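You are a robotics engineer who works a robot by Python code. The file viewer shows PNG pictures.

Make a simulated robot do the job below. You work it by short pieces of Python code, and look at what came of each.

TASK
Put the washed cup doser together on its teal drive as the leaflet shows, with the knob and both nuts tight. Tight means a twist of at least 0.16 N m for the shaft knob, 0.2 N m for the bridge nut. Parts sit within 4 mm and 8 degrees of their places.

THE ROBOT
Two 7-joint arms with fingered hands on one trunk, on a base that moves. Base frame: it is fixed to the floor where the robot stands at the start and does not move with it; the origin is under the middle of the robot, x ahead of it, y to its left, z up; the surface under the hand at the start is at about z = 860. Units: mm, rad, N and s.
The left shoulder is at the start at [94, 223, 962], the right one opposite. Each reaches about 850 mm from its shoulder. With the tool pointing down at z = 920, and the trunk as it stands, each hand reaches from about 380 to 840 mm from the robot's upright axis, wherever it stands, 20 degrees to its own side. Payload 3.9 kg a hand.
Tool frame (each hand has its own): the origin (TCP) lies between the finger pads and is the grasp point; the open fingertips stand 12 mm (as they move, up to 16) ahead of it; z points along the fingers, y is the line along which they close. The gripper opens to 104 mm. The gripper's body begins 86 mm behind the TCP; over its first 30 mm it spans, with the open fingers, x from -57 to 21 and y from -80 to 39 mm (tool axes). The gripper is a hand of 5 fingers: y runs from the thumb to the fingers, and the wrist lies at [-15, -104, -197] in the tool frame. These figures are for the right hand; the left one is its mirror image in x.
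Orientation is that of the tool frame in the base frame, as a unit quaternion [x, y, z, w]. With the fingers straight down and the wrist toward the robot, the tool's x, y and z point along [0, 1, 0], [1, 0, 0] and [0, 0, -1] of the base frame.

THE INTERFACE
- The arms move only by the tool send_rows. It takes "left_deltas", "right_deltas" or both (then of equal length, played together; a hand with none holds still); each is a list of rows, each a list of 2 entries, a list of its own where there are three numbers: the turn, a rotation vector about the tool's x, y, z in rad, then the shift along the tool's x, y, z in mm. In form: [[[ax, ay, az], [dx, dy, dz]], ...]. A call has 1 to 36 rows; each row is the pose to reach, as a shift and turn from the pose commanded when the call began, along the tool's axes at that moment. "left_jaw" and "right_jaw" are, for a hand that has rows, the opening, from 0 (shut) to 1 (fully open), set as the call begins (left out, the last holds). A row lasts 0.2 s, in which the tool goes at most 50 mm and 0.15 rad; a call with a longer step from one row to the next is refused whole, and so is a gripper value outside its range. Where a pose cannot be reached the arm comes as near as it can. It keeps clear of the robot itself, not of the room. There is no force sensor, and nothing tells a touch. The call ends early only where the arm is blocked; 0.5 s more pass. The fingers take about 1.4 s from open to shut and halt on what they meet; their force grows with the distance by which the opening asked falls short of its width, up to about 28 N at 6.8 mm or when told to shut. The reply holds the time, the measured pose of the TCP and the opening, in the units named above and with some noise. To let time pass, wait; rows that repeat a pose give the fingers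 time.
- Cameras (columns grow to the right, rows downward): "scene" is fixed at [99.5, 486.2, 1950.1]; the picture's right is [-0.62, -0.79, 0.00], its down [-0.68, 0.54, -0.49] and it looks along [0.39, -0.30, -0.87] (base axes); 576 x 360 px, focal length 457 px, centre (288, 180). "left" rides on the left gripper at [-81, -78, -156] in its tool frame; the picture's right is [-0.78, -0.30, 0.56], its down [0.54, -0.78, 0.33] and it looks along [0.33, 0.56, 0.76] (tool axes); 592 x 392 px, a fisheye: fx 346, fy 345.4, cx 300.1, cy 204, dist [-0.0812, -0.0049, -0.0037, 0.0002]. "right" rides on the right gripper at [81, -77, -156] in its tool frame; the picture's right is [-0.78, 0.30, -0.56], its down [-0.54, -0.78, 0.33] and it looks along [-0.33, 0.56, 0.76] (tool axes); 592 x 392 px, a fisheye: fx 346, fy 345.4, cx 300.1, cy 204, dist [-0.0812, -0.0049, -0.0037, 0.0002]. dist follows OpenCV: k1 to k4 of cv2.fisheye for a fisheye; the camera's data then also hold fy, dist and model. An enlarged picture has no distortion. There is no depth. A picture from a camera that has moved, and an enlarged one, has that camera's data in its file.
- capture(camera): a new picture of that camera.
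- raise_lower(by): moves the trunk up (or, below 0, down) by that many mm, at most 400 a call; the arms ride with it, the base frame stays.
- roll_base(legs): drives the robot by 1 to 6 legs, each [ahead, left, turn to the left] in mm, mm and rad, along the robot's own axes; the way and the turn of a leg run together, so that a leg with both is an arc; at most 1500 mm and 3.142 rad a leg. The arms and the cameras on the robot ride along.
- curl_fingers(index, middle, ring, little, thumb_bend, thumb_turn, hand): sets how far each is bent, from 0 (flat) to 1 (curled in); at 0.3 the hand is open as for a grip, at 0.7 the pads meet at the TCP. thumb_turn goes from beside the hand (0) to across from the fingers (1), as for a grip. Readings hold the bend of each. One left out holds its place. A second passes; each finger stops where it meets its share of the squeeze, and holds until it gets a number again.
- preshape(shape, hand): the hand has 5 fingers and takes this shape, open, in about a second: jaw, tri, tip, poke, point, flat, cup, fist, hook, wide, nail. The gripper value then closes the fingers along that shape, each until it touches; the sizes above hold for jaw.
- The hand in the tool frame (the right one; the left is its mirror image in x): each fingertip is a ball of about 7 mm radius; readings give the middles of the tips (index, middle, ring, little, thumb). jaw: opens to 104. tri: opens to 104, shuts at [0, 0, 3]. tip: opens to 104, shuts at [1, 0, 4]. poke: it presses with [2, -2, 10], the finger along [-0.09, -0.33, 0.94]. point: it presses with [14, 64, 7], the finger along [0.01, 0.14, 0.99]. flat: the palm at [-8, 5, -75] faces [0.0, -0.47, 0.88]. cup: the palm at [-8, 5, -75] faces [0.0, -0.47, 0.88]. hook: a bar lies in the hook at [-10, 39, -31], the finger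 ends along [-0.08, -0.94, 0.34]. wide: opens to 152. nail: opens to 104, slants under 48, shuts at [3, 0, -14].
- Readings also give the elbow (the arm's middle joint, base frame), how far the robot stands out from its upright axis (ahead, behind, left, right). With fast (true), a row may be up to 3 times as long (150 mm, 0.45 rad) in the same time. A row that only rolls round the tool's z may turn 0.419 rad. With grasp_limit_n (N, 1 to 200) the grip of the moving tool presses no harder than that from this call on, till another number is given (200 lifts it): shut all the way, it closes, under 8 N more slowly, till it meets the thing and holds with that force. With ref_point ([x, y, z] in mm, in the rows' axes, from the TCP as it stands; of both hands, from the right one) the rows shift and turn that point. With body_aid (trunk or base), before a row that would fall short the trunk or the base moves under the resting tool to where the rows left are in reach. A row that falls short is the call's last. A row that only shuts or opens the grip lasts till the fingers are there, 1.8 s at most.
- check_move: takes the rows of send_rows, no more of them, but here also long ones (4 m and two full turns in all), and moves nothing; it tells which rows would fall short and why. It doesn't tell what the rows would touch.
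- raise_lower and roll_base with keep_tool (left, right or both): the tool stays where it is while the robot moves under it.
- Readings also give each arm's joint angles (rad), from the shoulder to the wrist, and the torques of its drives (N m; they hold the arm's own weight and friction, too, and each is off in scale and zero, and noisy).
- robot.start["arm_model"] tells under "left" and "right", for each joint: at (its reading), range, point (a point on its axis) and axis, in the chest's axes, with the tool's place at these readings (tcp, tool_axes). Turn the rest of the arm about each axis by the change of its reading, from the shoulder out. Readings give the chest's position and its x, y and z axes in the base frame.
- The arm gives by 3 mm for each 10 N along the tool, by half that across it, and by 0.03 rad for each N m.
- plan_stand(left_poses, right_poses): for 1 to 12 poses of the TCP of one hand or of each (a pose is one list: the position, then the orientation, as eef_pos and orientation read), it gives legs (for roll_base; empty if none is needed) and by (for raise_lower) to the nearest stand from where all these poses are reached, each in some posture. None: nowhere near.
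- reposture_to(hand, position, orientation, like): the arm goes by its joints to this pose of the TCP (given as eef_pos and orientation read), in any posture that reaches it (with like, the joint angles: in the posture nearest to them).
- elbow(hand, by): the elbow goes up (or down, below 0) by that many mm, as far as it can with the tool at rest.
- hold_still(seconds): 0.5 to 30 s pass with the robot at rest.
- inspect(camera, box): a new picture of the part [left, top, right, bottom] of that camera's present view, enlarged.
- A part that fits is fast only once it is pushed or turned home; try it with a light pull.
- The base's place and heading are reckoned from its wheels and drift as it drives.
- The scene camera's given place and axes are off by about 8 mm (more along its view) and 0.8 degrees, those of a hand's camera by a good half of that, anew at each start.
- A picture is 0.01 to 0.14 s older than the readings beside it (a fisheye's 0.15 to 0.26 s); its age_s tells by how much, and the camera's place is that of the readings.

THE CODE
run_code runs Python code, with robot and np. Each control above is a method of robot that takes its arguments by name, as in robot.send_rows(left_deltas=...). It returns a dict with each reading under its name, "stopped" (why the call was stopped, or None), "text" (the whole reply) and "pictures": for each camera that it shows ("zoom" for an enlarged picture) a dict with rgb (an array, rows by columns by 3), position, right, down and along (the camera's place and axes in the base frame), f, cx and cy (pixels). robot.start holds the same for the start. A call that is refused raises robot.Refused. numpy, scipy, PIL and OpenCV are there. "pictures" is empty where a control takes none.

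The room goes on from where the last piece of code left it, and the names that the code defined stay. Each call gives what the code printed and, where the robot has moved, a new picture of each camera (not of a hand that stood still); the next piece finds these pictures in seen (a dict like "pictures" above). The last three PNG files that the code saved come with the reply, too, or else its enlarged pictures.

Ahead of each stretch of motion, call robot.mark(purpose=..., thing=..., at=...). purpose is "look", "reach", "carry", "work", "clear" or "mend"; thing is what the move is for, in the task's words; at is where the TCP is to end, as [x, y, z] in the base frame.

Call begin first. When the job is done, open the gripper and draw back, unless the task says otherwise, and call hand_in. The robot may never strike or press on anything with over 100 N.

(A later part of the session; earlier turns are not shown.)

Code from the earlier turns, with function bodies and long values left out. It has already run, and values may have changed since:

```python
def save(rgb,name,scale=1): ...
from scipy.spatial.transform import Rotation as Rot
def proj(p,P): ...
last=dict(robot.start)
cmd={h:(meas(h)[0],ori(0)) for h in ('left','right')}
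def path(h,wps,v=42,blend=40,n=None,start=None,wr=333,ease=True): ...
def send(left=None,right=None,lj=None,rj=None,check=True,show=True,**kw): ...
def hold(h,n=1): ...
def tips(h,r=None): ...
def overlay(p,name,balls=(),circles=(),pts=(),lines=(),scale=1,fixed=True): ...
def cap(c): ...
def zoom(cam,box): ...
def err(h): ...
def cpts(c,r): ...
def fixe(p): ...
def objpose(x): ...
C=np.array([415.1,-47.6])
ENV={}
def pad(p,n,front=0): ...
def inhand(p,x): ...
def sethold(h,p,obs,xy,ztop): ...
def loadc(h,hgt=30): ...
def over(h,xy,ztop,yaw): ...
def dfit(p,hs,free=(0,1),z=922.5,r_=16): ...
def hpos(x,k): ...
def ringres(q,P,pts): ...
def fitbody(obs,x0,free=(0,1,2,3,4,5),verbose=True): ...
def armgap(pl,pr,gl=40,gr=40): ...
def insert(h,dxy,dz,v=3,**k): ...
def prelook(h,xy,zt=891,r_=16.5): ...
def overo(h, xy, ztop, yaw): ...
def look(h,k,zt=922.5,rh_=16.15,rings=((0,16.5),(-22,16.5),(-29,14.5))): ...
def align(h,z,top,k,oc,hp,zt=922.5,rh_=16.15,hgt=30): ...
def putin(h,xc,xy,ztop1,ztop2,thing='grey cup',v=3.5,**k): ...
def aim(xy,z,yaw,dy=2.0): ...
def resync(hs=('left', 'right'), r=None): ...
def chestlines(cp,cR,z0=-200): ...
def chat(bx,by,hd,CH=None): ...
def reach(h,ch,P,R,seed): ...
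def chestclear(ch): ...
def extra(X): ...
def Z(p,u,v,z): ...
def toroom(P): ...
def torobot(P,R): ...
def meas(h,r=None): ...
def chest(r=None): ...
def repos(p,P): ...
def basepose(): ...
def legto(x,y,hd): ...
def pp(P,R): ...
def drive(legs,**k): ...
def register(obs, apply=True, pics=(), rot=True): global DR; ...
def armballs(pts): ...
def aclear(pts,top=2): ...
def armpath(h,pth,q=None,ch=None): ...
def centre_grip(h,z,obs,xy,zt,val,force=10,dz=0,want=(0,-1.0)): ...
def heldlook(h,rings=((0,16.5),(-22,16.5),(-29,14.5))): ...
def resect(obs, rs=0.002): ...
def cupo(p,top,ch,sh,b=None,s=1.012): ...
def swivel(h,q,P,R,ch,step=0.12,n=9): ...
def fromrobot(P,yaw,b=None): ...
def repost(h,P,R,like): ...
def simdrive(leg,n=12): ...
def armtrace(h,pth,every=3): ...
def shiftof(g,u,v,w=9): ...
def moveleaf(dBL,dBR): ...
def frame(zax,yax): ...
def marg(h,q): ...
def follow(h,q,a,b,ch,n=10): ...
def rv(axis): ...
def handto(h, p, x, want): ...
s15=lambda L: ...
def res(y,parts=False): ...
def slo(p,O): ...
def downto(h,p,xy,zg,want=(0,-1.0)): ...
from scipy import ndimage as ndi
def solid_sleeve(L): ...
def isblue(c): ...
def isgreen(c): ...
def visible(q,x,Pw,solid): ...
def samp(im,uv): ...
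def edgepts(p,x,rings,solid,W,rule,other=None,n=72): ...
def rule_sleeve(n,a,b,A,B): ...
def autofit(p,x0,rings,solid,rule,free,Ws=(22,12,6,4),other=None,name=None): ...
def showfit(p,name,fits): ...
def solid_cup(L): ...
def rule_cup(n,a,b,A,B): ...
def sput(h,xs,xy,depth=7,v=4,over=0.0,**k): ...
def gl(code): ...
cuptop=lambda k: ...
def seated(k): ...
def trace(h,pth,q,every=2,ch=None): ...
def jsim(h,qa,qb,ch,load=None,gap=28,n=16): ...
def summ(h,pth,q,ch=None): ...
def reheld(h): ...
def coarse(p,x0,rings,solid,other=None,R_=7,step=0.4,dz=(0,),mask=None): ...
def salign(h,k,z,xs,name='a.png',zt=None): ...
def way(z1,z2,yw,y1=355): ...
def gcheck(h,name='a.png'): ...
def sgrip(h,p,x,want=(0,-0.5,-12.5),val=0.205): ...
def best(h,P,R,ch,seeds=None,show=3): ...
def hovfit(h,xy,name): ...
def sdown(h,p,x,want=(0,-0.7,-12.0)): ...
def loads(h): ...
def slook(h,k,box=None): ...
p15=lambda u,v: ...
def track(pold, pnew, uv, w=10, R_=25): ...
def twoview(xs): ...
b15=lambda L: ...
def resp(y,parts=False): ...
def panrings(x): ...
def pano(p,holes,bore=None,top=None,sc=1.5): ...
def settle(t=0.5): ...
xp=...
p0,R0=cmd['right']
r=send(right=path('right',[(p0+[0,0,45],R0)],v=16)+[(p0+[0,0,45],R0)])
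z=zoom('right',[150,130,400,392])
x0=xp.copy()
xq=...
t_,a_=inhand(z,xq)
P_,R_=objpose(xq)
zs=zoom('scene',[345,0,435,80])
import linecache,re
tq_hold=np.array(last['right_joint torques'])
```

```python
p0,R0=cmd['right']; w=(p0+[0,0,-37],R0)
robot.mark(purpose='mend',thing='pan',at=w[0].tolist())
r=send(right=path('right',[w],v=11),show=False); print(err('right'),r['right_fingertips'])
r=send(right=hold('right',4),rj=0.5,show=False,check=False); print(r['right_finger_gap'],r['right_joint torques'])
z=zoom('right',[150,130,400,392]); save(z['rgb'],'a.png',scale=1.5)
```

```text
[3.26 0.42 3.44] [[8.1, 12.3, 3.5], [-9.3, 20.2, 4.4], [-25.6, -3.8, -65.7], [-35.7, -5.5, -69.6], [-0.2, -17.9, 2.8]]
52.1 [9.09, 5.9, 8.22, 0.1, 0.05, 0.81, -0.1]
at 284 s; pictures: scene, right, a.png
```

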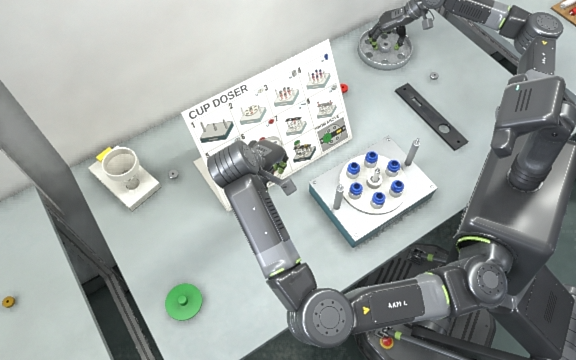

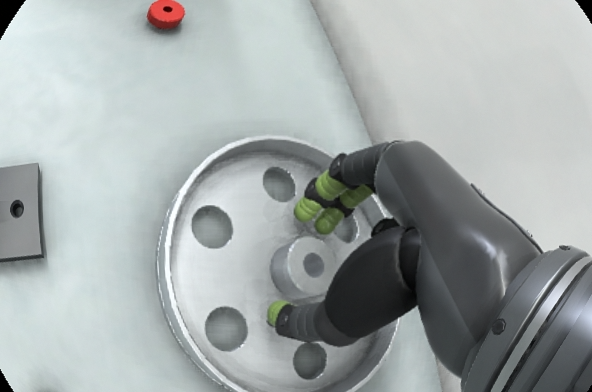

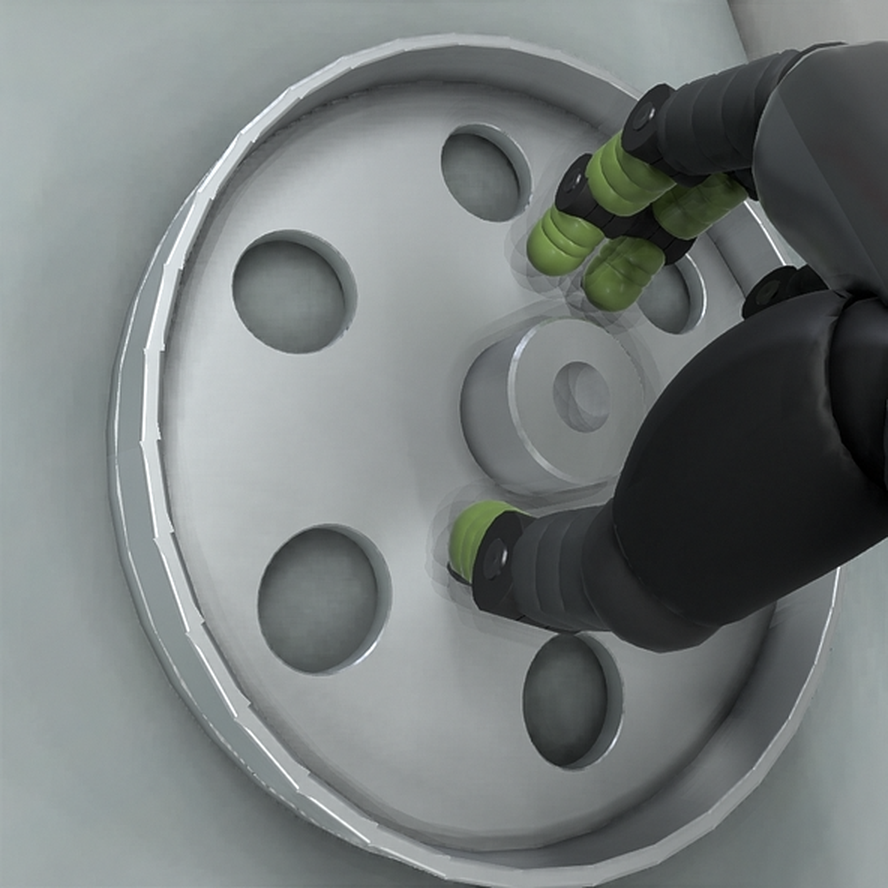

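```python
xp,_=fitbody(pano(z,{2:[232,357,229,353],1:[441,532,124,221],3:[258,391,524,674],4:[523,624,631,770]},[553,610,362,432]),xp,free=(0,1,2,5))
t_,a_=inhand(z,xp); d=z['Rt'].apply(t_-[0,-0.3,-8.0]); print(t_,d,err('right'))
w=(cmd['right'][0]+d,cmd['right'][1])
robot.mark(purpose='mend',thing='pan',at=w[0].tolist())
r=send(right=[w]*3,show=False); print(err('right'))
zold=z; z=zoom('right',[150,130,400,392]); save(z['rgb'],'a.png',scale=1.5)
```

```text
fit [ 778.87 -454.17  887.58    0.      0.     17.73] res [[0, 0, 1, 0], [0, 0, -1, 1], [0, 0, 0, 0], [0, 0, 0, 0], [0, 0, 0, 0]]
[-7.44  1.77  1.38] [ 6.7  -3.75 -9.42] [ 1.35 -0.36  1.24]
[ 1.91 -1.29  1.66]
at 285 s; pictures: scene, right, a.png
```

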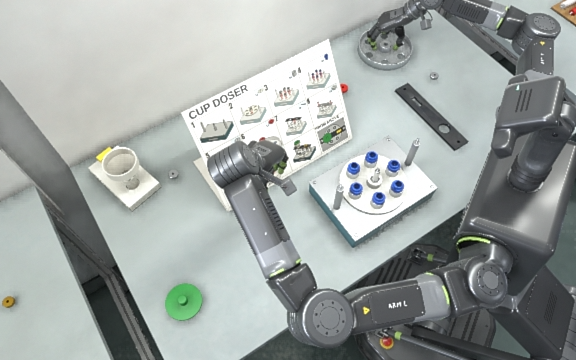

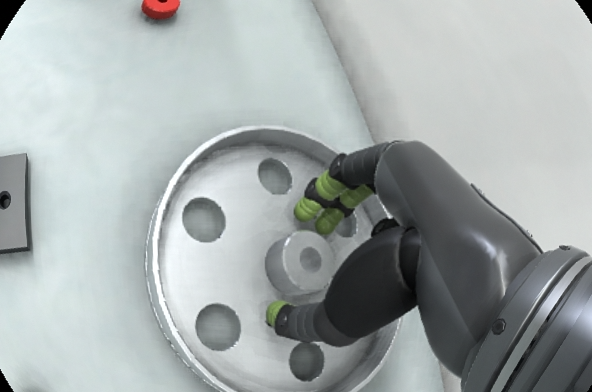

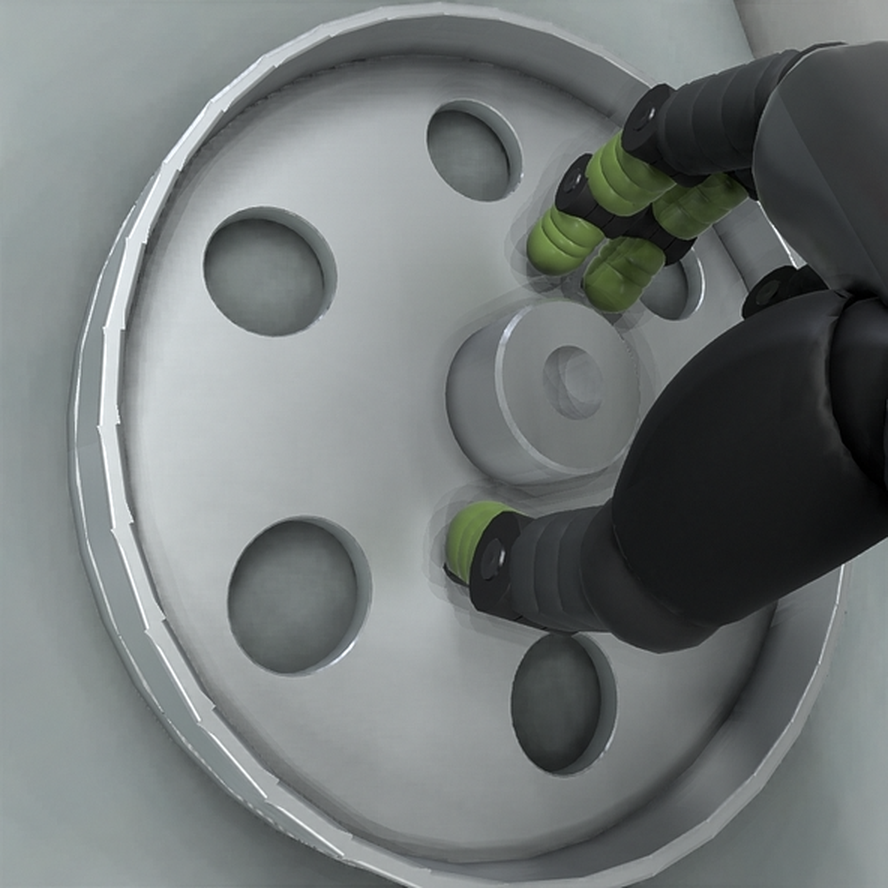

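```python
xp,_=fitbody(pano(z,{2:[203,337,206,337],1:[427,523,99,202],3:[227,372,516,676],4:[511,617,None,777]},[543,602,345,419]),xp,free=(0,1,2,5))
t_,a_=inhand(z,xp); print(t_)
r=send(right=hold('right',6),rj=0.26,grasp_limit_n=13,check=False,show=False); print(r['right_finger_gap'],r['right_fingertips'])
z=zoom('right',[150,130,400,392]); overlay(z,'a.png',lines=panrings(xp),scale=1.5)
```

```text
fit [ 778.86 -455.62  886.76    0.      0.     17.71] res [[0, -1, 1, -1], [0, 0, 0, 0], [0, -1, 0, 0], [0, 1, 0, 0], [0, 1, 1, 0]]
[ 0.11 -0.91 -6.78]
30.9 [[8.6, 19.2, 2.9], [-7.5, 20.4, 2.6], [-24.7, -5.7, -62.6], [-36.0, -7.2, -68.7], [0.0, -22.6, 1.6]]
at 286 s; pictures: scene, right, a.png
```

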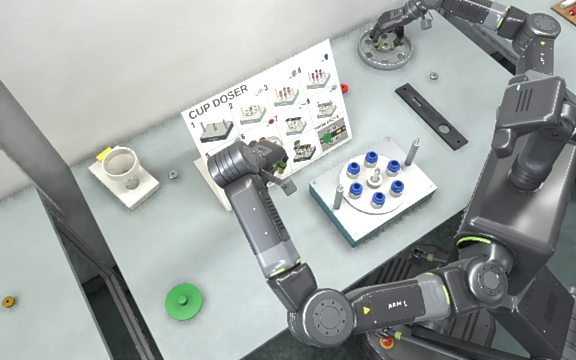

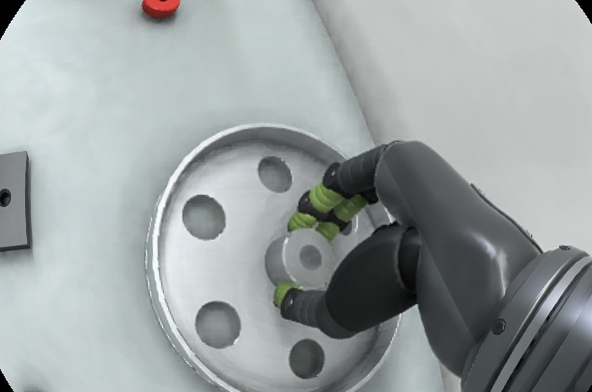

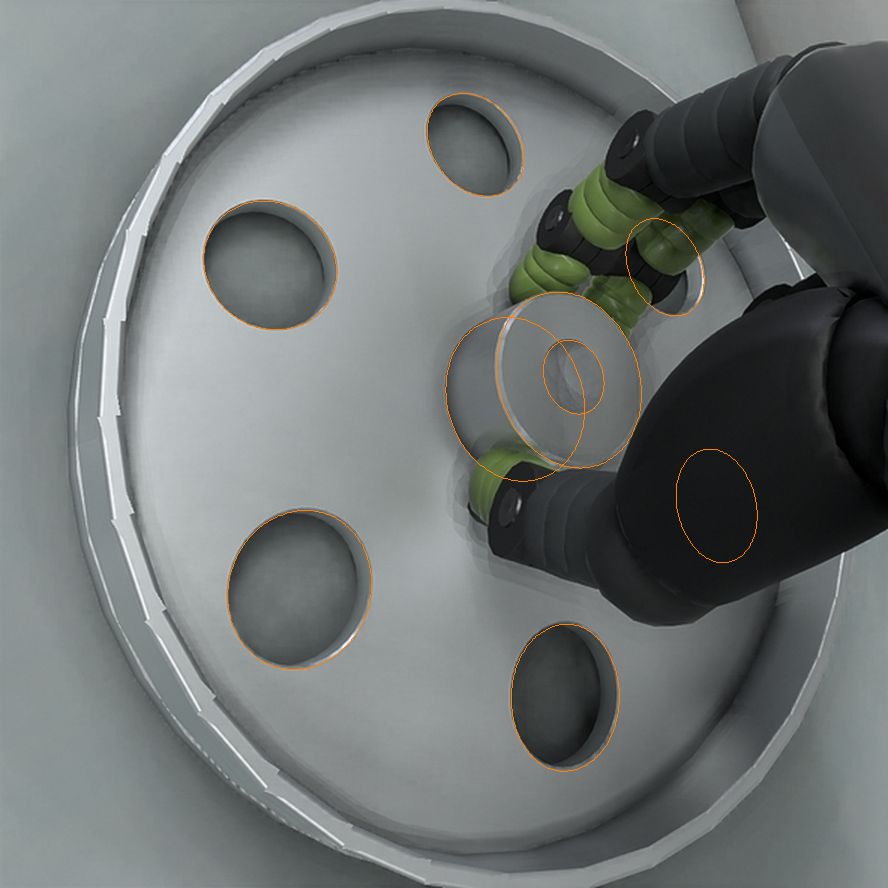

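```python
def handmask(im): return ndi.binary_dilation(isgreen(im)|isblue(im)|(ndi.uniform_filter(im.mean(2),9)<0),iterations=3)
def ringfit(p,x0,rings,free=range(6),Ws=(14,8,4,3),n=48,thr=4,verbose=True,mask=None):
    # rings: list of (local centre,radius); edges by strongest gradient along the normals
    q=fixe(p); im=ndi.gaussian_filter(p['rgb'].astype(float),(1,1,0)); g=im.mean(2); bad=(isgreen(im) if mask is None else mask(im)); bad=ndi.binary_dilation(bad,iterations=4).astype(float)
    t=np.linspace(0,2*np.pi,n,endpoint=False); e=np.c_[np.cos(t),np.sin(t),0*t]; x=np.array(x0,float); Hh,Ww=g.shape
    for W in Ws:
        P0,R=objpose(x); obs=[]
        for c,r_ in rings:
            uv=proj(q,P0+R.apply(e*r_+c)); tg=np.roll(uv,-1,0)-np.roll(uv,1,0); nr=np.c_[tg[:,1],-tg[:,0]]; nr/=np.linalg.norm(nr,axis=1)[:,None]; ss=np.arange(-W,W+.01,0.5); pts=[]
            for i in range(n):
                if not(6<uv[i,0]<Ww-6 and 6<uv[i,1]<Hh-6): continue
                S=uv[i]+ss[:,None]*nr[i]; f=lambda A:ndi.map_coordinates(g,[A[:,1],A[:,0]],order=1,mode='nearest')
                a=np.abs(f(S+1.2*nr[i])-f(S-1.2*nr[i]))*(1-ndi.map_coordinates(bad,[S[:,1],S[:,0]],order=0,mode='nearest')); a=np.minimum(a,25)*(1-0.5*(ss/W)**2); j=a.argmax()
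                if a[j]>thr and 0<j<len(ss)-1: pts.append(tuple(S[j]))
            if len(pts)>5: obs.append((p,tuple(c),r_,pts))
        x,_=fitbody(obs,x,free=free,verbose=False)
    P0,R=objpose(x)
    if verbose: print('fit',x,[(len(o[3]),round(float(np.median(np.abs(ringres(q,P0+R.apply(cpts(o[1],o[2])),o[3])))),1)) for o in obs])
    return x,obs
def holdpose(h,p,x): P,R=objpose(x); return p['Rt'].inv().apply(P-p['tcp']),p['Rt'].inv()*R
def predict(p,hp_):
    P=p['tcp']+p['Rt'].apply(hp_[0]); R=p['Rt']*hp_[1]; a=R.apply([0,0,1.]); rv_=np.cross([0,0,1.],a); rv_*=np.arcsin(np.linalg.norm(rv_))/max(np.linalg.norm(rv_),1e-9)
    yaw=(Rot.from_rotvec(rv_).inv()*R).as_rotvec()[2]; return np.array([*P,*np.degrees(rv_[:2]),np.degrees(yaw)])
PRG=[((60*np.cos(t),60*np.sin(t),-21),13.16) for t in np.radians([60,120,180,240])]+[((0,0,0),7.48)]
PB=[150,130,400,392]
xp,_=ringfit(z,xp,PRG,Ws=(4,3)); HP=holdpose('right',z,xp); print(HP[0],inhand(z,xp)[1])
p0,R0=cmd['right']
robot.mark(purpose='carry',thing='pan',at=[*C,1030])
r=send(right=path('right',[(p0+[0,0,35],R0)],v=13)+[(p0+[0,0,35],R0)],show=False); print(r['right_finger_gap'],r['right_fingertips'],r['right_joint torques'])
z=zoom('right',PB); xq,_=ringfit(z,predict(z,HP),PRG); print(inhand(z,xq)); overlay(z,'a.png',lines=panrings(xq),scale=1.5)
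```

```text
fit [ 779.13 -455.35  886.14   -0.03    0.18   17.74] [(48, 0.2), (48, 0.1), (48, 0.3), (48, 0.2), (46, 0.3)]
[ 0.72  0.23 -6.88] [ 0.  0. -1.]
23.7 [[9.0, 20.7, 3.8], [-8.9, 20.4, 4.1], [-24.5, -6.9, -55.1], [-36.5, -8.8, -62.4], [0.6, -21.1, 3.5]] [9.47, 6.2, 8.19, -0.18, 0.05, 0.84, -0.07]
fit [ 779.54 -452.4   923.39   -0.87    2.95   17.69] [(17, 0.6), (24, 0.8), (9, 1.1), (21, 0.7), (11, 0.9)]
(array([ 2.  ,  1.52, -8.71]), array([-0.03,  0.05, -1.  ]))
at 288 s; pictures: scene, right, a.png
```

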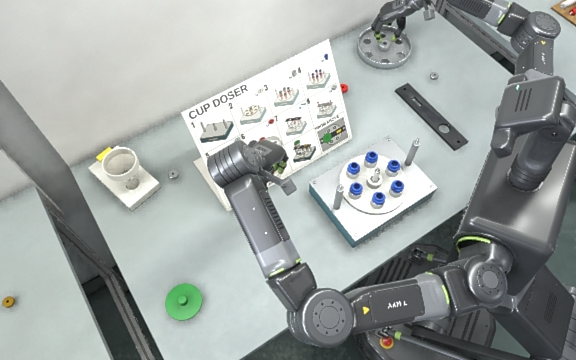

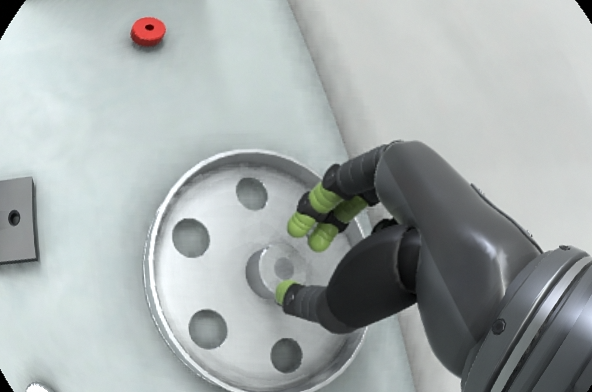

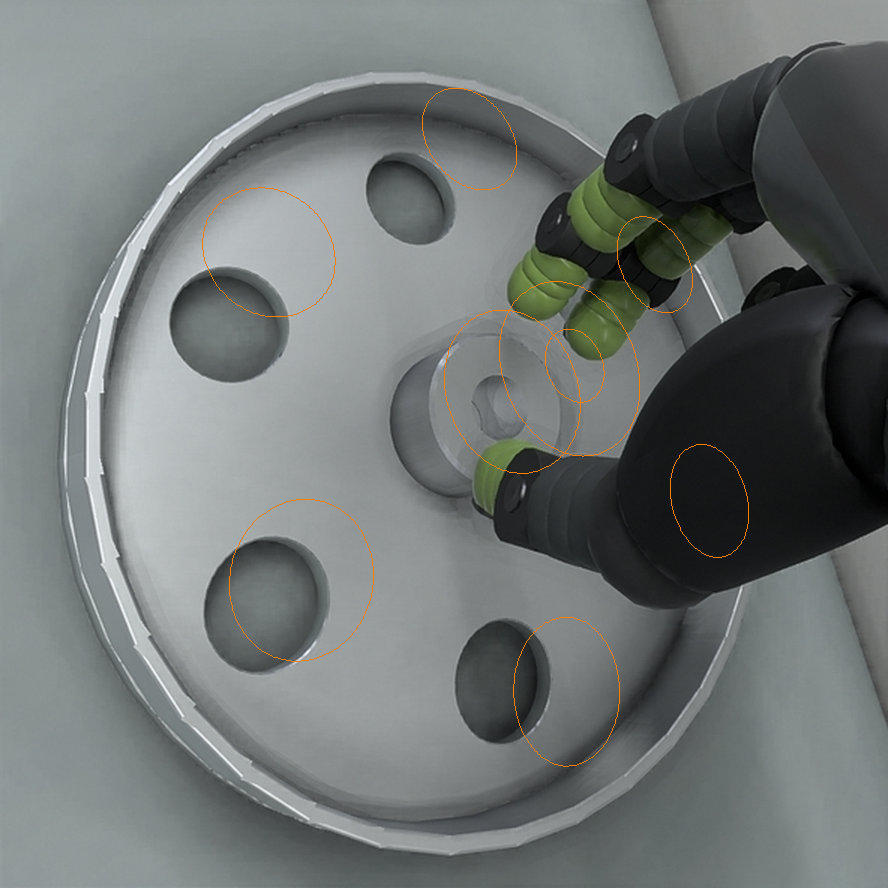

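```python
xp,_=fitbody(pano(z,{2:[170,289,267,382],1:[366,455,152,244],3:[204,330,536,673],4:[455,551,619,743]},[471,527,375,None]),xp,free=(0,1,2,5))
xp,_=ringfit(z,xp,PRG,Ws=(4,3)); print(inhand(z,xp))
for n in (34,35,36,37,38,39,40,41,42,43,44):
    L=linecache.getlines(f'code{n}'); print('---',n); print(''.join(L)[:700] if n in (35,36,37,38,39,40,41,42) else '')
```

```text
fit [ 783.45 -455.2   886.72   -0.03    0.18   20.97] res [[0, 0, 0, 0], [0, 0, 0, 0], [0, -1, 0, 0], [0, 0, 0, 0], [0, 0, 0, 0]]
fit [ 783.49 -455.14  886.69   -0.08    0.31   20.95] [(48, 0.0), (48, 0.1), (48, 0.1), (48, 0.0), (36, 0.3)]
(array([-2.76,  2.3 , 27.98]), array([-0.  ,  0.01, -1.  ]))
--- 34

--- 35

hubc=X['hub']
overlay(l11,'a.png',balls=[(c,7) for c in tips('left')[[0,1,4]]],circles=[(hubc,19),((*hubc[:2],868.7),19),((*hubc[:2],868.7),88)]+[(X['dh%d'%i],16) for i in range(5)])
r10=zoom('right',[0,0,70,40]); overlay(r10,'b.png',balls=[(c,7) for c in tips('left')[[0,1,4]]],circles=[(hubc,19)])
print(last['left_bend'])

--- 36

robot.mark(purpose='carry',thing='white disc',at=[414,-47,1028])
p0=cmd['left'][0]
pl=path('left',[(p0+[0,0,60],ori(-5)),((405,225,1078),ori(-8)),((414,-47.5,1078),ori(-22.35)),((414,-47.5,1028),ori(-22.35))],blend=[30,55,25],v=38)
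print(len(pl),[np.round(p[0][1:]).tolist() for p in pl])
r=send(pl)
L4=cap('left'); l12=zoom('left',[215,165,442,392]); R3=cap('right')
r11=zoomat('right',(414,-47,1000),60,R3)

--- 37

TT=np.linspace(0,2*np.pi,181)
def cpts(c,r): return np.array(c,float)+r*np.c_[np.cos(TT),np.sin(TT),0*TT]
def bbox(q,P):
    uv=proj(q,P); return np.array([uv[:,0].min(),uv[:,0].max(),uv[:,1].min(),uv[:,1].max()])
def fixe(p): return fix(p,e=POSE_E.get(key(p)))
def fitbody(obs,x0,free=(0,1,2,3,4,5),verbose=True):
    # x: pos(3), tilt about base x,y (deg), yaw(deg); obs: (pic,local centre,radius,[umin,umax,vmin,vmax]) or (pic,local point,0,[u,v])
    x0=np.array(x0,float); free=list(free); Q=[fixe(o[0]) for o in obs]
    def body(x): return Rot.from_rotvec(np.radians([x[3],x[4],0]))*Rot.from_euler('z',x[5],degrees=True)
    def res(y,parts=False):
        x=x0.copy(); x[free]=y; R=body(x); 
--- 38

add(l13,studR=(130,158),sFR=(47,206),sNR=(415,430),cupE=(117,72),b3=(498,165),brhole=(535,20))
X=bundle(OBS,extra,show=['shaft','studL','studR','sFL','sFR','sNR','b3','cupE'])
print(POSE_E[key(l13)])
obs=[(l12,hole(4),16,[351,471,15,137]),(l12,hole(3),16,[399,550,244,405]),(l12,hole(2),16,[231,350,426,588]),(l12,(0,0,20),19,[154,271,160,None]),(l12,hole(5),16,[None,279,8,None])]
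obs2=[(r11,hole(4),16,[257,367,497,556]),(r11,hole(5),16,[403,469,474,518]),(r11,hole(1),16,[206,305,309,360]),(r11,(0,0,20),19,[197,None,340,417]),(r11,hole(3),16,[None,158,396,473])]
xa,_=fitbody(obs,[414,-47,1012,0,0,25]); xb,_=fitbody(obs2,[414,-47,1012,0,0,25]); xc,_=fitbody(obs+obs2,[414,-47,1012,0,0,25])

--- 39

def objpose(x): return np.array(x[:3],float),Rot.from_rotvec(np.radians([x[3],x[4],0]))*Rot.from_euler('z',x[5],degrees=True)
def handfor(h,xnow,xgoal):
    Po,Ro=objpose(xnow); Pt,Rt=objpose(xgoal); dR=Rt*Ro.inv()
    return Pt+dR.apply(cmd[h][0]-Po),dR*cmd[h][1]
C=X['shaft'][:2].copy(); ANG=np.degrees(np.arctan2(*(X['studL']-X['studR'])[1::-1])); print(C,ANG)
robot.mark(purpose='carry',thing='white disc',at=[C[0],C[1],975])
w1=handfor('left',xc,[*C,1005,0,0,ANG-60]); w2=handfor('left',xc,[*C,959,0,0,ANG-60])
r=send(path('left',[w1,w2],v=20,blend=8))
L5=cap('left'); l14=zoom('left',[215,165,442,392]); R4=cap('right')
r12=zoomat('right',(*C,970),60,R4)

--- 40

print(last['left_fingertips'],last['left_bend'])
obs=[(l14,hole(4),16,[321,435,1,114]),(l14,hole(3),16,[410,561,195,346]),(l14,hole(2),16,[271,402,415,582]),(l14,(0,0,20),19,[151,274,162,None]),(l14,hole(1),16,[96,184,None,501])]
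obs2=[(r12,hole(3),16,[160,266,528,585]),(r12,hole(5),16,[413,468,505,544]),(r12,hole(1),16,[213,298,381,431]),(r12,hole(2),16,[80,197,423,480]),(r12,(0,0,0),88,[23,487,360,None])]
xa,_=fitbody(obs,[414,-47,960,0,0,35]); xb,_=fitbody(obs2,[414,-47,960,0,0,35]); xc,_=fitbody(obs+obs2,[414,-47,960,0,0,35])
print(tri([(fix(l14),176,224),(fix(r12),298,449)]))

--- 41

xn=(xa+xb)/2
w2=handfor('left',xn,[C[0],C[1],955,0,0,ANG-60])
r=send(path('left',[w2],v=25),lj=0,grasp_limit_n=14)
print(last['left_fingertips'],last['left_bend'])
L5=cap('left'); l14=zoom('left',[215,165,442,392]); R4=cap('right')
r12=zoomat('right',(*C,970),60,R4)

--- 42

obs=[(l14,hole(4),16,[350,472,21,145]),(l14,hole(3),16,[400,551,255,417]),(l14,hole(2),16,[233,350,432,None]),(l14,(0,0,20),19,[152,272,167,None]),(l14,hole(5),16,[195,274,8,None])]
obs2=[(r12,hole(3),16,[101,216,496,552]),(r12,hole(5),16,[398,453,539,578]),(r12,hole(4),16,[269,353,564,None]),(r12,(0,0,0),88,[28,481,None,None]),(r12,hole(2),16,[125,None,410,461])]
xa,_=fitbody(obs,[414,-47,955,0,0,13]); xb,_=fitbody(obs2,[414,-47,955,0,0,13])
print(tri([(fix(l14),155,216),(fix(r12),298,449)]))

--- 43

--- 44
at 288 s; pictures: none, as the robot has not moved
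```

```python
t_,a_=inhand(z,xp); d=z['Rt'].apply(t_-[0.6,-0.3,-8.0]); print(d); p0,R0=cmd['right']
robot.mark(purpose='mend',thing='pan',at=(p0+d).tolist())
pr=[(p0+d*[0.6,0.6,0.03],R0),(p0+d*[1,1,0.15],R0)]+path('right',[(p0+d,R0)],v=14,start=(p0+d*[1,1,0.15],R0),ease=False)+[(p0+d,R0)]*2
r=send(right=pr,rj=0.5,show=False); print(err('right'))
z=zoom('right',PB); xp,_=ringfit(z,xp,PRG); print(inhand(z,xp)); overlay(z,'a.png',lines=panrings(xp),scale=1.5)
```

```text
[  4.25  -0.47 -35.97]
[ 3.66 -0.48  3.43]
fit [ 783.75 -455.27  886.95   -0.01    0.84   20.86] [(48, 0.1), (48, 0.1), (48, 0.1), (47, 0.1), (42, 0.4)]
(array([ 0.82, -0.76, -6.46]), array([-0.01,  0.01, -1.  ]))
at 289 s; pictures: scene, right, a.png
```

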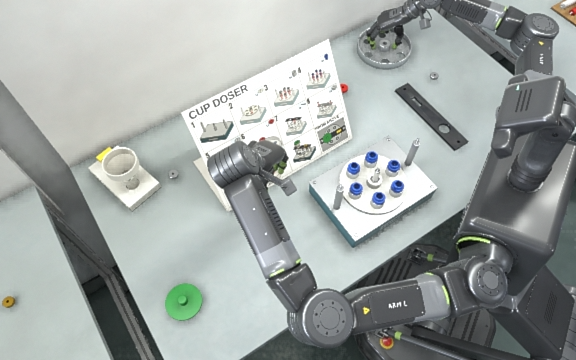

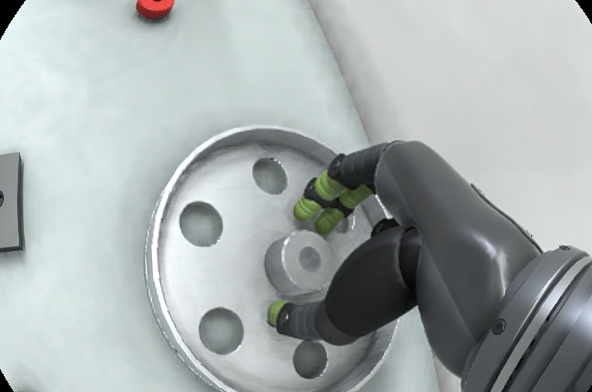

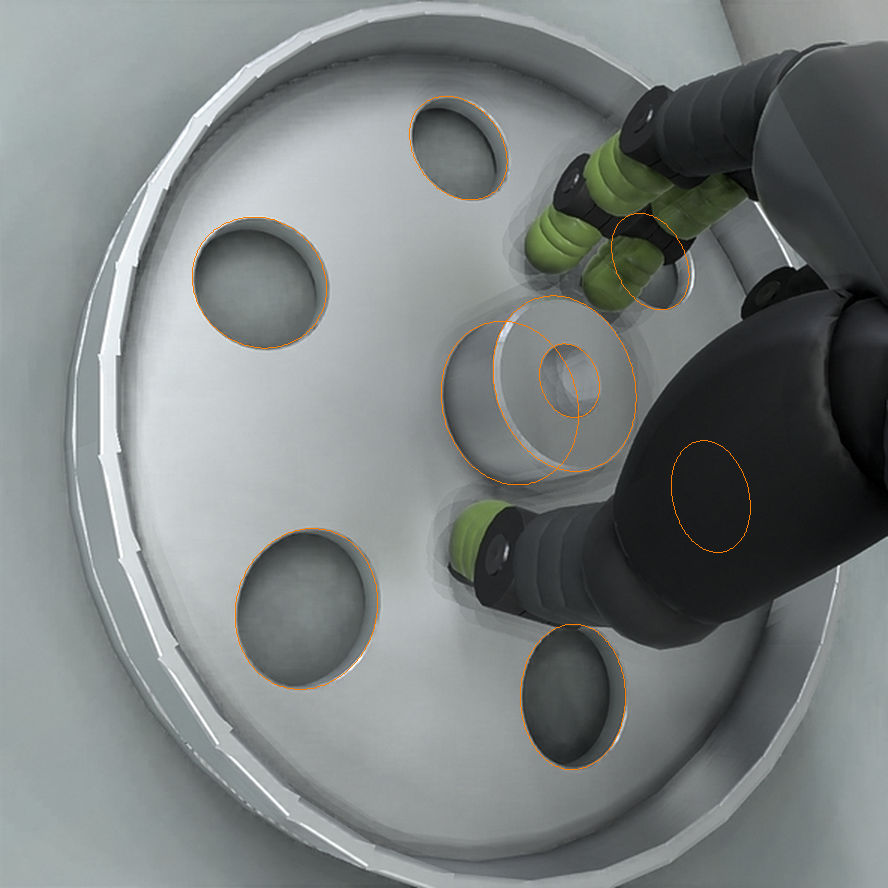

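```python
p0,R0=cmd['right']; w=(p0+[0,0,4.0],R0)
r=send(right=[w]*8,rj=0.2,grasp_limit_n=200,check=False,show=False); print(err('right'),r['right_finger_gap'],r['right_fingertips'],r['right_bend'])
z=zoom('right',PB); xp,_=ringfit(z,xp,PRG); t_,a_=inhand(z,xp); print(t_,a_); overlay(z,'a.png',lines=panrings(xp),scale=1.5)
print(np.array(r['right_fingertips'])[[0,1,4]]-t_, np.linalg.norm((np.array(r['right_fingertips'])[[0,1,4]]-t_)[:,:2],axis=1))
zs=zoom('scene',[360,15,410,65]); save(zs['rgb'],'b.png',scale=1.5)
```

```text
[ 3.14 -2.37  0.83] 26.7 [[8.9, 17.6, 2.8], [-8.3, 20.9, 2.9], [-25.2, -5.1, -65.0], [-36.2, -6.4, -70.6], [1.2, -17.8, 2.1]] [0.62, 0.6, 1.0, 1.0, 0.6, 1.0]
fit [ 785.5  -455.02  886.57   -0.1     1.16   21.18] [(48, 0.1), (48, 0.1), (48, 0.1), (48, 0.1), (40, 0.4)]
[-0.24  1.78 -4.32] [-0.01  0.02 -1.  ]
[[  9.14  15.82   7.12]
 [ -8.06  19.12   7.22]
 [  1.44 -19.58   6.42]] [18.27 20.75 19.64]
at 291 s; pictures: scene, right, a.png, b.png
```

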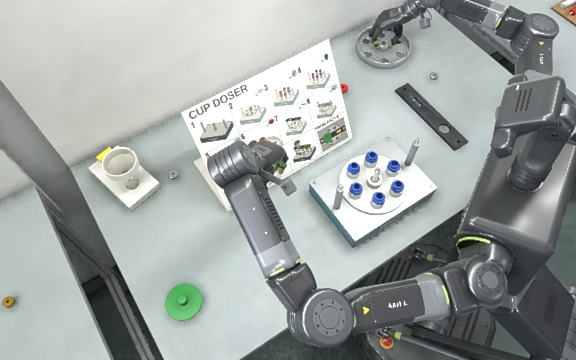

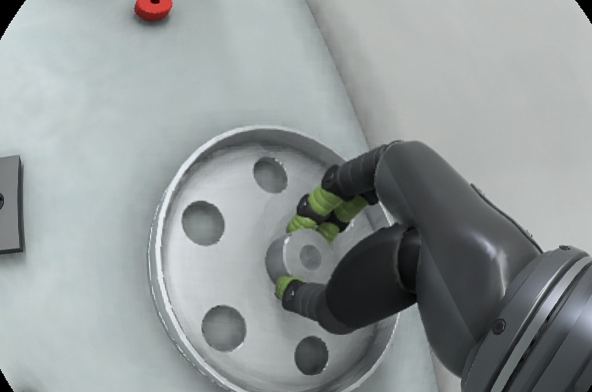

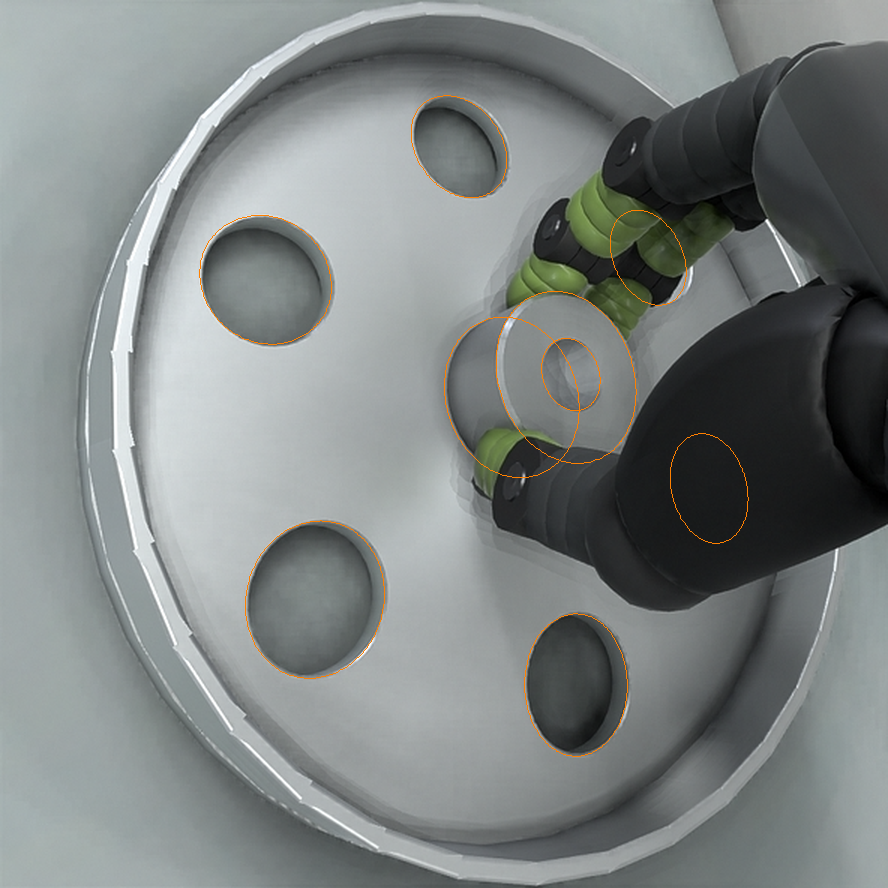

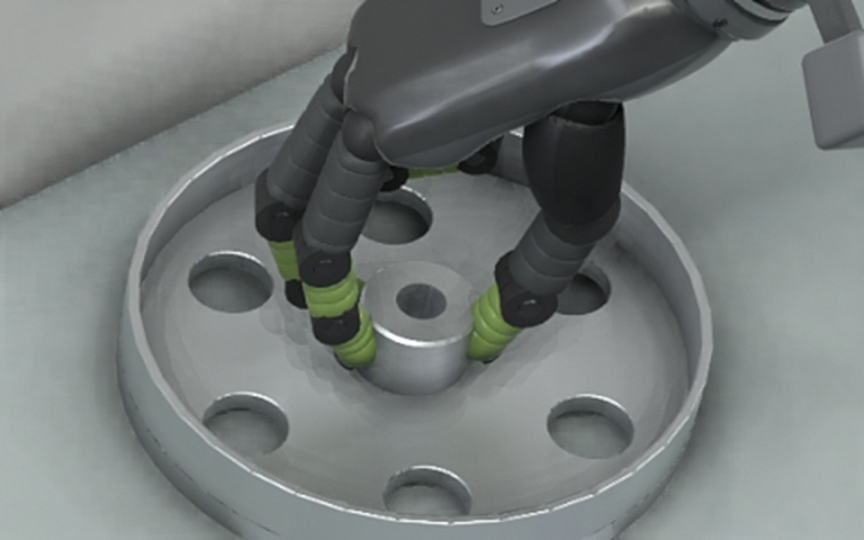

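```python
HP=holdpose('right',z,xp); p0,R0=cmd['right']; w=(p0+[0,0,13],R0)
robot.mark(purpose='carry',thing='pan',at=w[0].tolist())
r=send(right=path('right',[w],n=3,ease=False)+[w],show=False); print(err('right'),r['right_finger_gap'],r['right_fingertips'],r['right_joint torques'])
z=zoom('right',PB); xq,_=ringfit(z,predict(z,HP),PRG,Ws=(22,14,8,4,3)); print(inhand(z,xq)); overlay(z,'a.png',lines=panrings(xq),scale=1.5)
```

```text
[2.66 0.23 1.13] 23.6 [[8.9, 17.6, 2.8], [-8.9, 20.1, 3.7], [-24.8, -3.4, -65.7], [-36.8, -5.9, -70.9], [-0.4, -17.4, 3.0]] [11.27, 7.23, 10.35, 0.35, 0.41, 1.31, -0.01]
fit [ 786.54 -454.14  897.68    1.58    4.3    22.7 ] [(48, 0.2), (48, 0.0), (48, 0.1), (48, 0.1), (42, 0.1)]
(array([-2.24,  1.96, -2.02]), array([-0.07,  0.04, -1.  ]))
at 293 s; pictures: scene, right, a.png
```

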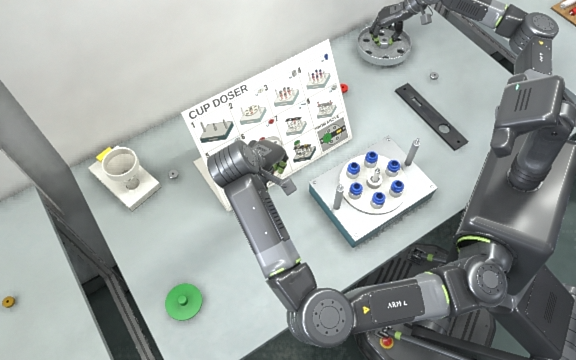

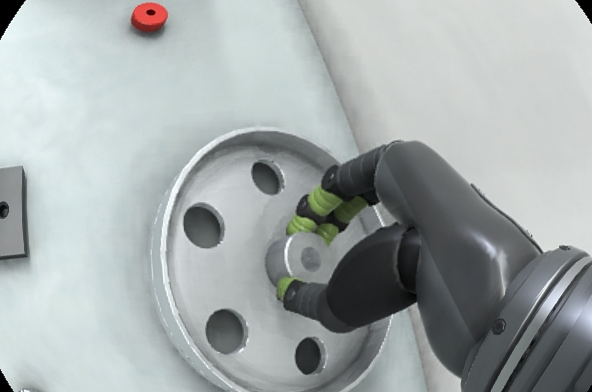

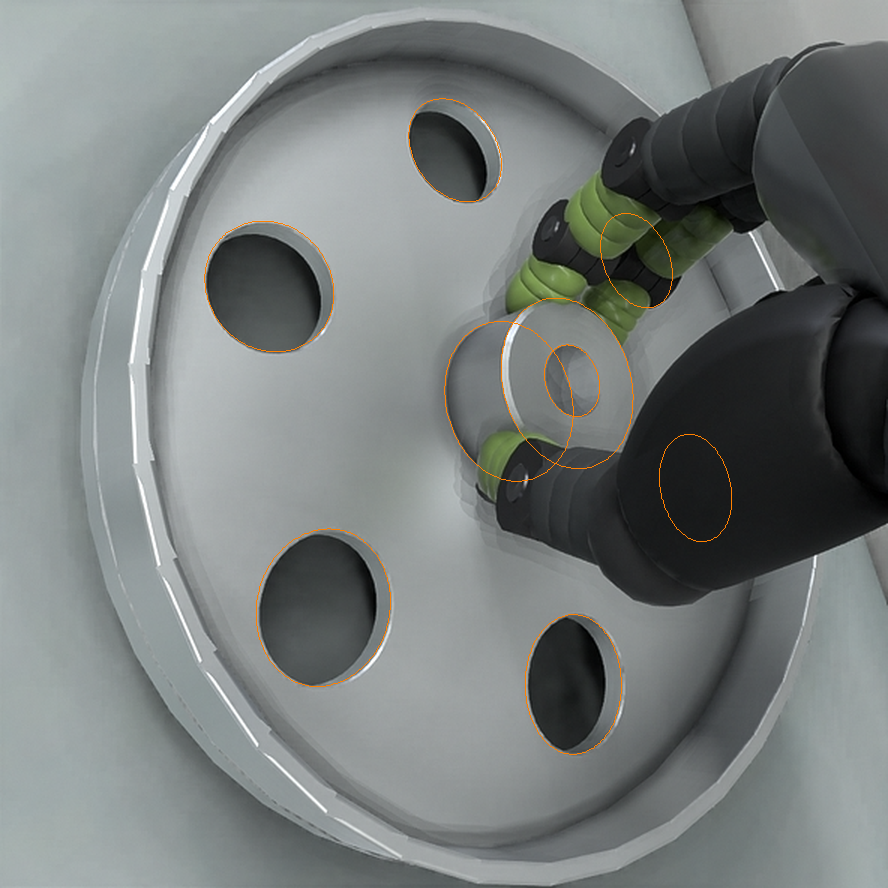

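```python
HP=holdpose('right',z,xq)
for i in range(2):
    r=send(right=hold('right',2),show=False,check=False,**({'rj':0.0} if i==0 else {})); print(r['clock'],err('right'),r['right_finger_gap'],r['right_fingertips'],r['right_joint torques'])
    z=zoom('right',PB); xq,_=ringfit(z,predict(z,HP),PRG,Ws=(22,14,8,4,3)); print(inhand(z,xq)); HP=holdpose('right',z,xq); overlay(z,'ab'[i]+'.png',lines=panrings(xq),scale=1.5)
```

```text
293.5 [ 2.86 -0.27  3.83] 18.4 [[8.2, 11.9, 2.0], [-8.9, 20.1, 3.7], [-24.8, -3.4, -65.7], [-36.8, -5.9, -70.9], [1.3, -14.2, 2.0]] [10.46, 5.95, 8.56, -0.38, -0.1, 0.91, -0.09]
fit [ 785.9  -457.26  895.17    2.72    2.98   23.76] [(24, 0.9), (25, 0.8), (48, 0.4), (48, 0.2), (28, 1.1)]
(array([-3.17, -0.02,  2.6 ]), array([-0.07,  0.01, -1.  ]))
294.4 [2.06 0.14 5.33] 4.6 [[8.1, 6.2, 3.3], [-8.9, 7.7, 3.1], [-24.9, -7.5, -57.6], [-35.3, -9.0, -64.3], [0.1, -4.1, 1.5]] [7.0, 3.86, 5.4, 0.27, -0.09, 0.17, -0.13]
fit [ 788.43 -458.58  887.9    -0.22    0.59   23.16] [(48, 0.1), (48, 0.1), (48, 0.1), (48, 0.0), (28, 0.9)]
(array([-5.91, -0.22, 12.09]), array([-0.01,  0.02, -1.  ]))
at 294 s; pictures: scene, right, a.png, b.png
```

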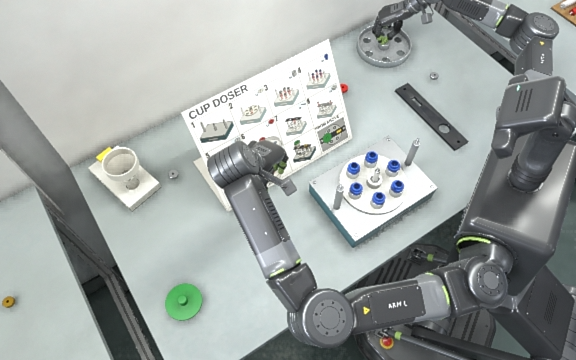

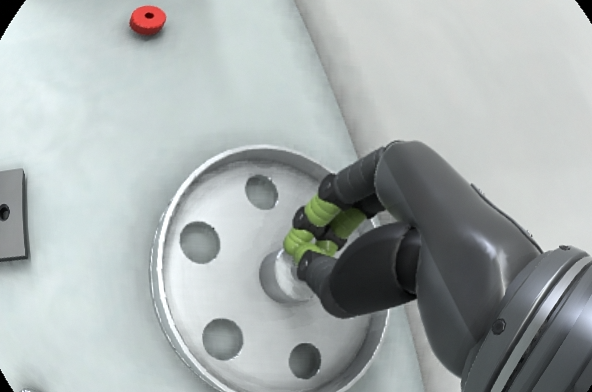

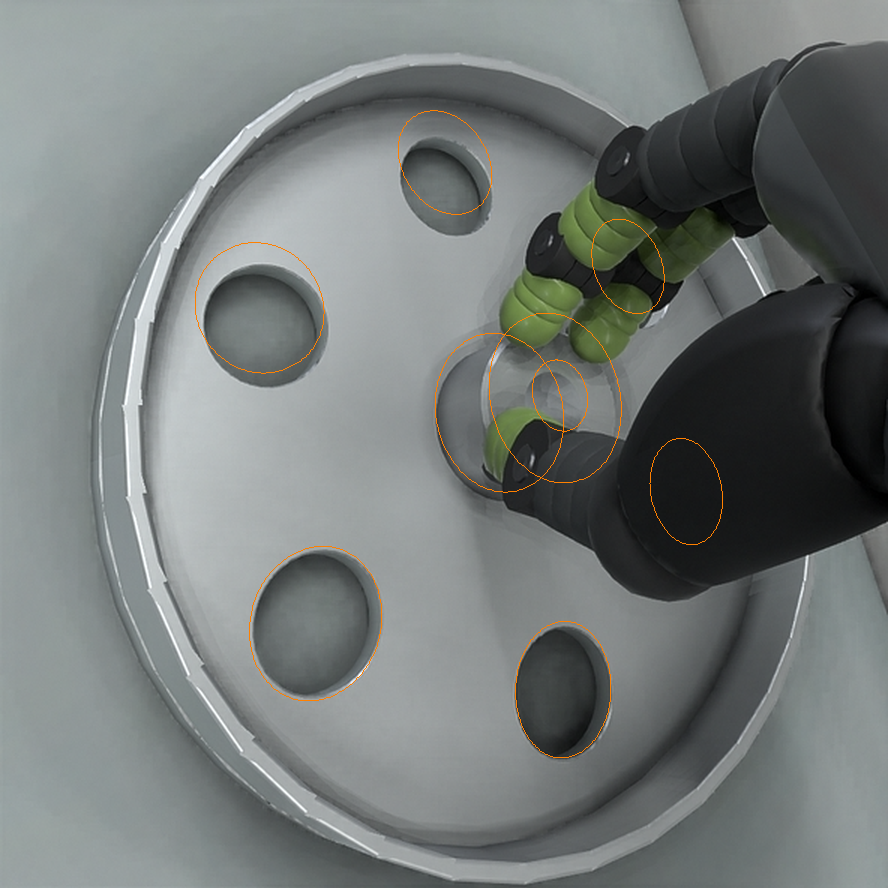

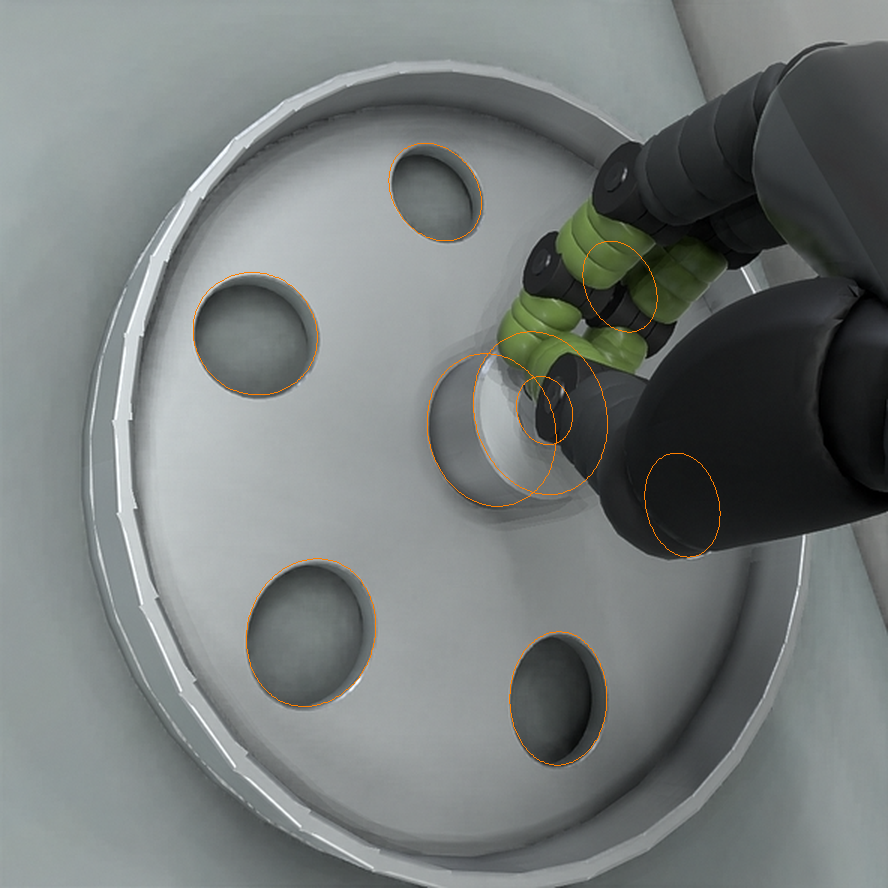

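```python
xp=xq.copy(); xp[3:5]=0; PC=xp[:2].copy(); print(xp)
zs=zoom('scene',[376,100,576,360]); save(zs['rgb'],'a.png',scale=1.5)
zs2=zoom('scene',[396,0,576,130]); save(zs2['rgb'],'b.png',scale=1.5)
zl=zoom('left',[440,0,592,200]); save(zl['rgb'],'c.png',scale=1.2)
print(last['text'])
```

```text
[ 788.43 -458.58  887.9     0.      0.     23.16]
clock: 294.4
left_eef_pos: [522.4, 203.4, 1069.0]
left_orientation: [0.975, 0.22, 0.001, -0.001]
left_finger_gap: 44.3
left_shape: tri
left_bend: [0.53, 0.53, 0.95, 0.96, 0.52, 1.0]
left_fingertips: [[-9.2, 29.1, 4.0], [9.0, 28.8, 4.2], [24.9, -7.1, -55.0], [36.1, -7.8, -61.3], [-0.4, -31.6, 2.8]]
left_joint angles: [2.026, 0.796, -1.473, 1.328, 2.238, -1.538, -0.878]
left_joint torques: [20.08, -1.8, 4.97, -0.96, 0.59, 0.58, -0.06]
left_elbow: [209.0, 330.4, 1154.5]
right_eef_pos: [794.9, -448.0, 899.9]
right_orientation: [0.379, 0.926, 0.004, 0.002]
right_finger_gap: 4.6
right_shape: tri
right_bend: [0.71, 0.7, 0.96, 0.98, 0.7, 1.0]
right_fingertips: [[8.1, 6.2, 3.3], [-8.9, 7.7, 3.1], [-24.9, -7.5, -57.6], [-35.3, -9.0, -64.3], [0.1, -4.1, 1.5]]
right_joint angles: [1.29, 1.429, -1.03, 1.477, 1.742, -1.084, -0.403]
right_joint torques: [7.0, 3.86, 5.4, 0.27, -0.09, 0.17, -0.13]
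right_elbow: [452.5, -643.4, 1060.4]
right joints allow a turn about the tool's z of: [3.491, -1.396]
trunk travel left (down, up): [-198.0, 193.0]
robot x, y, heading: [130.6, -190.2, 0.411]
stands out: [580.0, 416.0, 511.0, 612.0]
chest position: [140.2, -185.4, 1080.8]
chest axes: [[0.9076, 0.3978, -0.1343], [-0.4014, 0.9159, 0.0004], [0.1232, 0.0536, 0.9909]]
at 294 s; pictures: a.png, b.png, c.png
```

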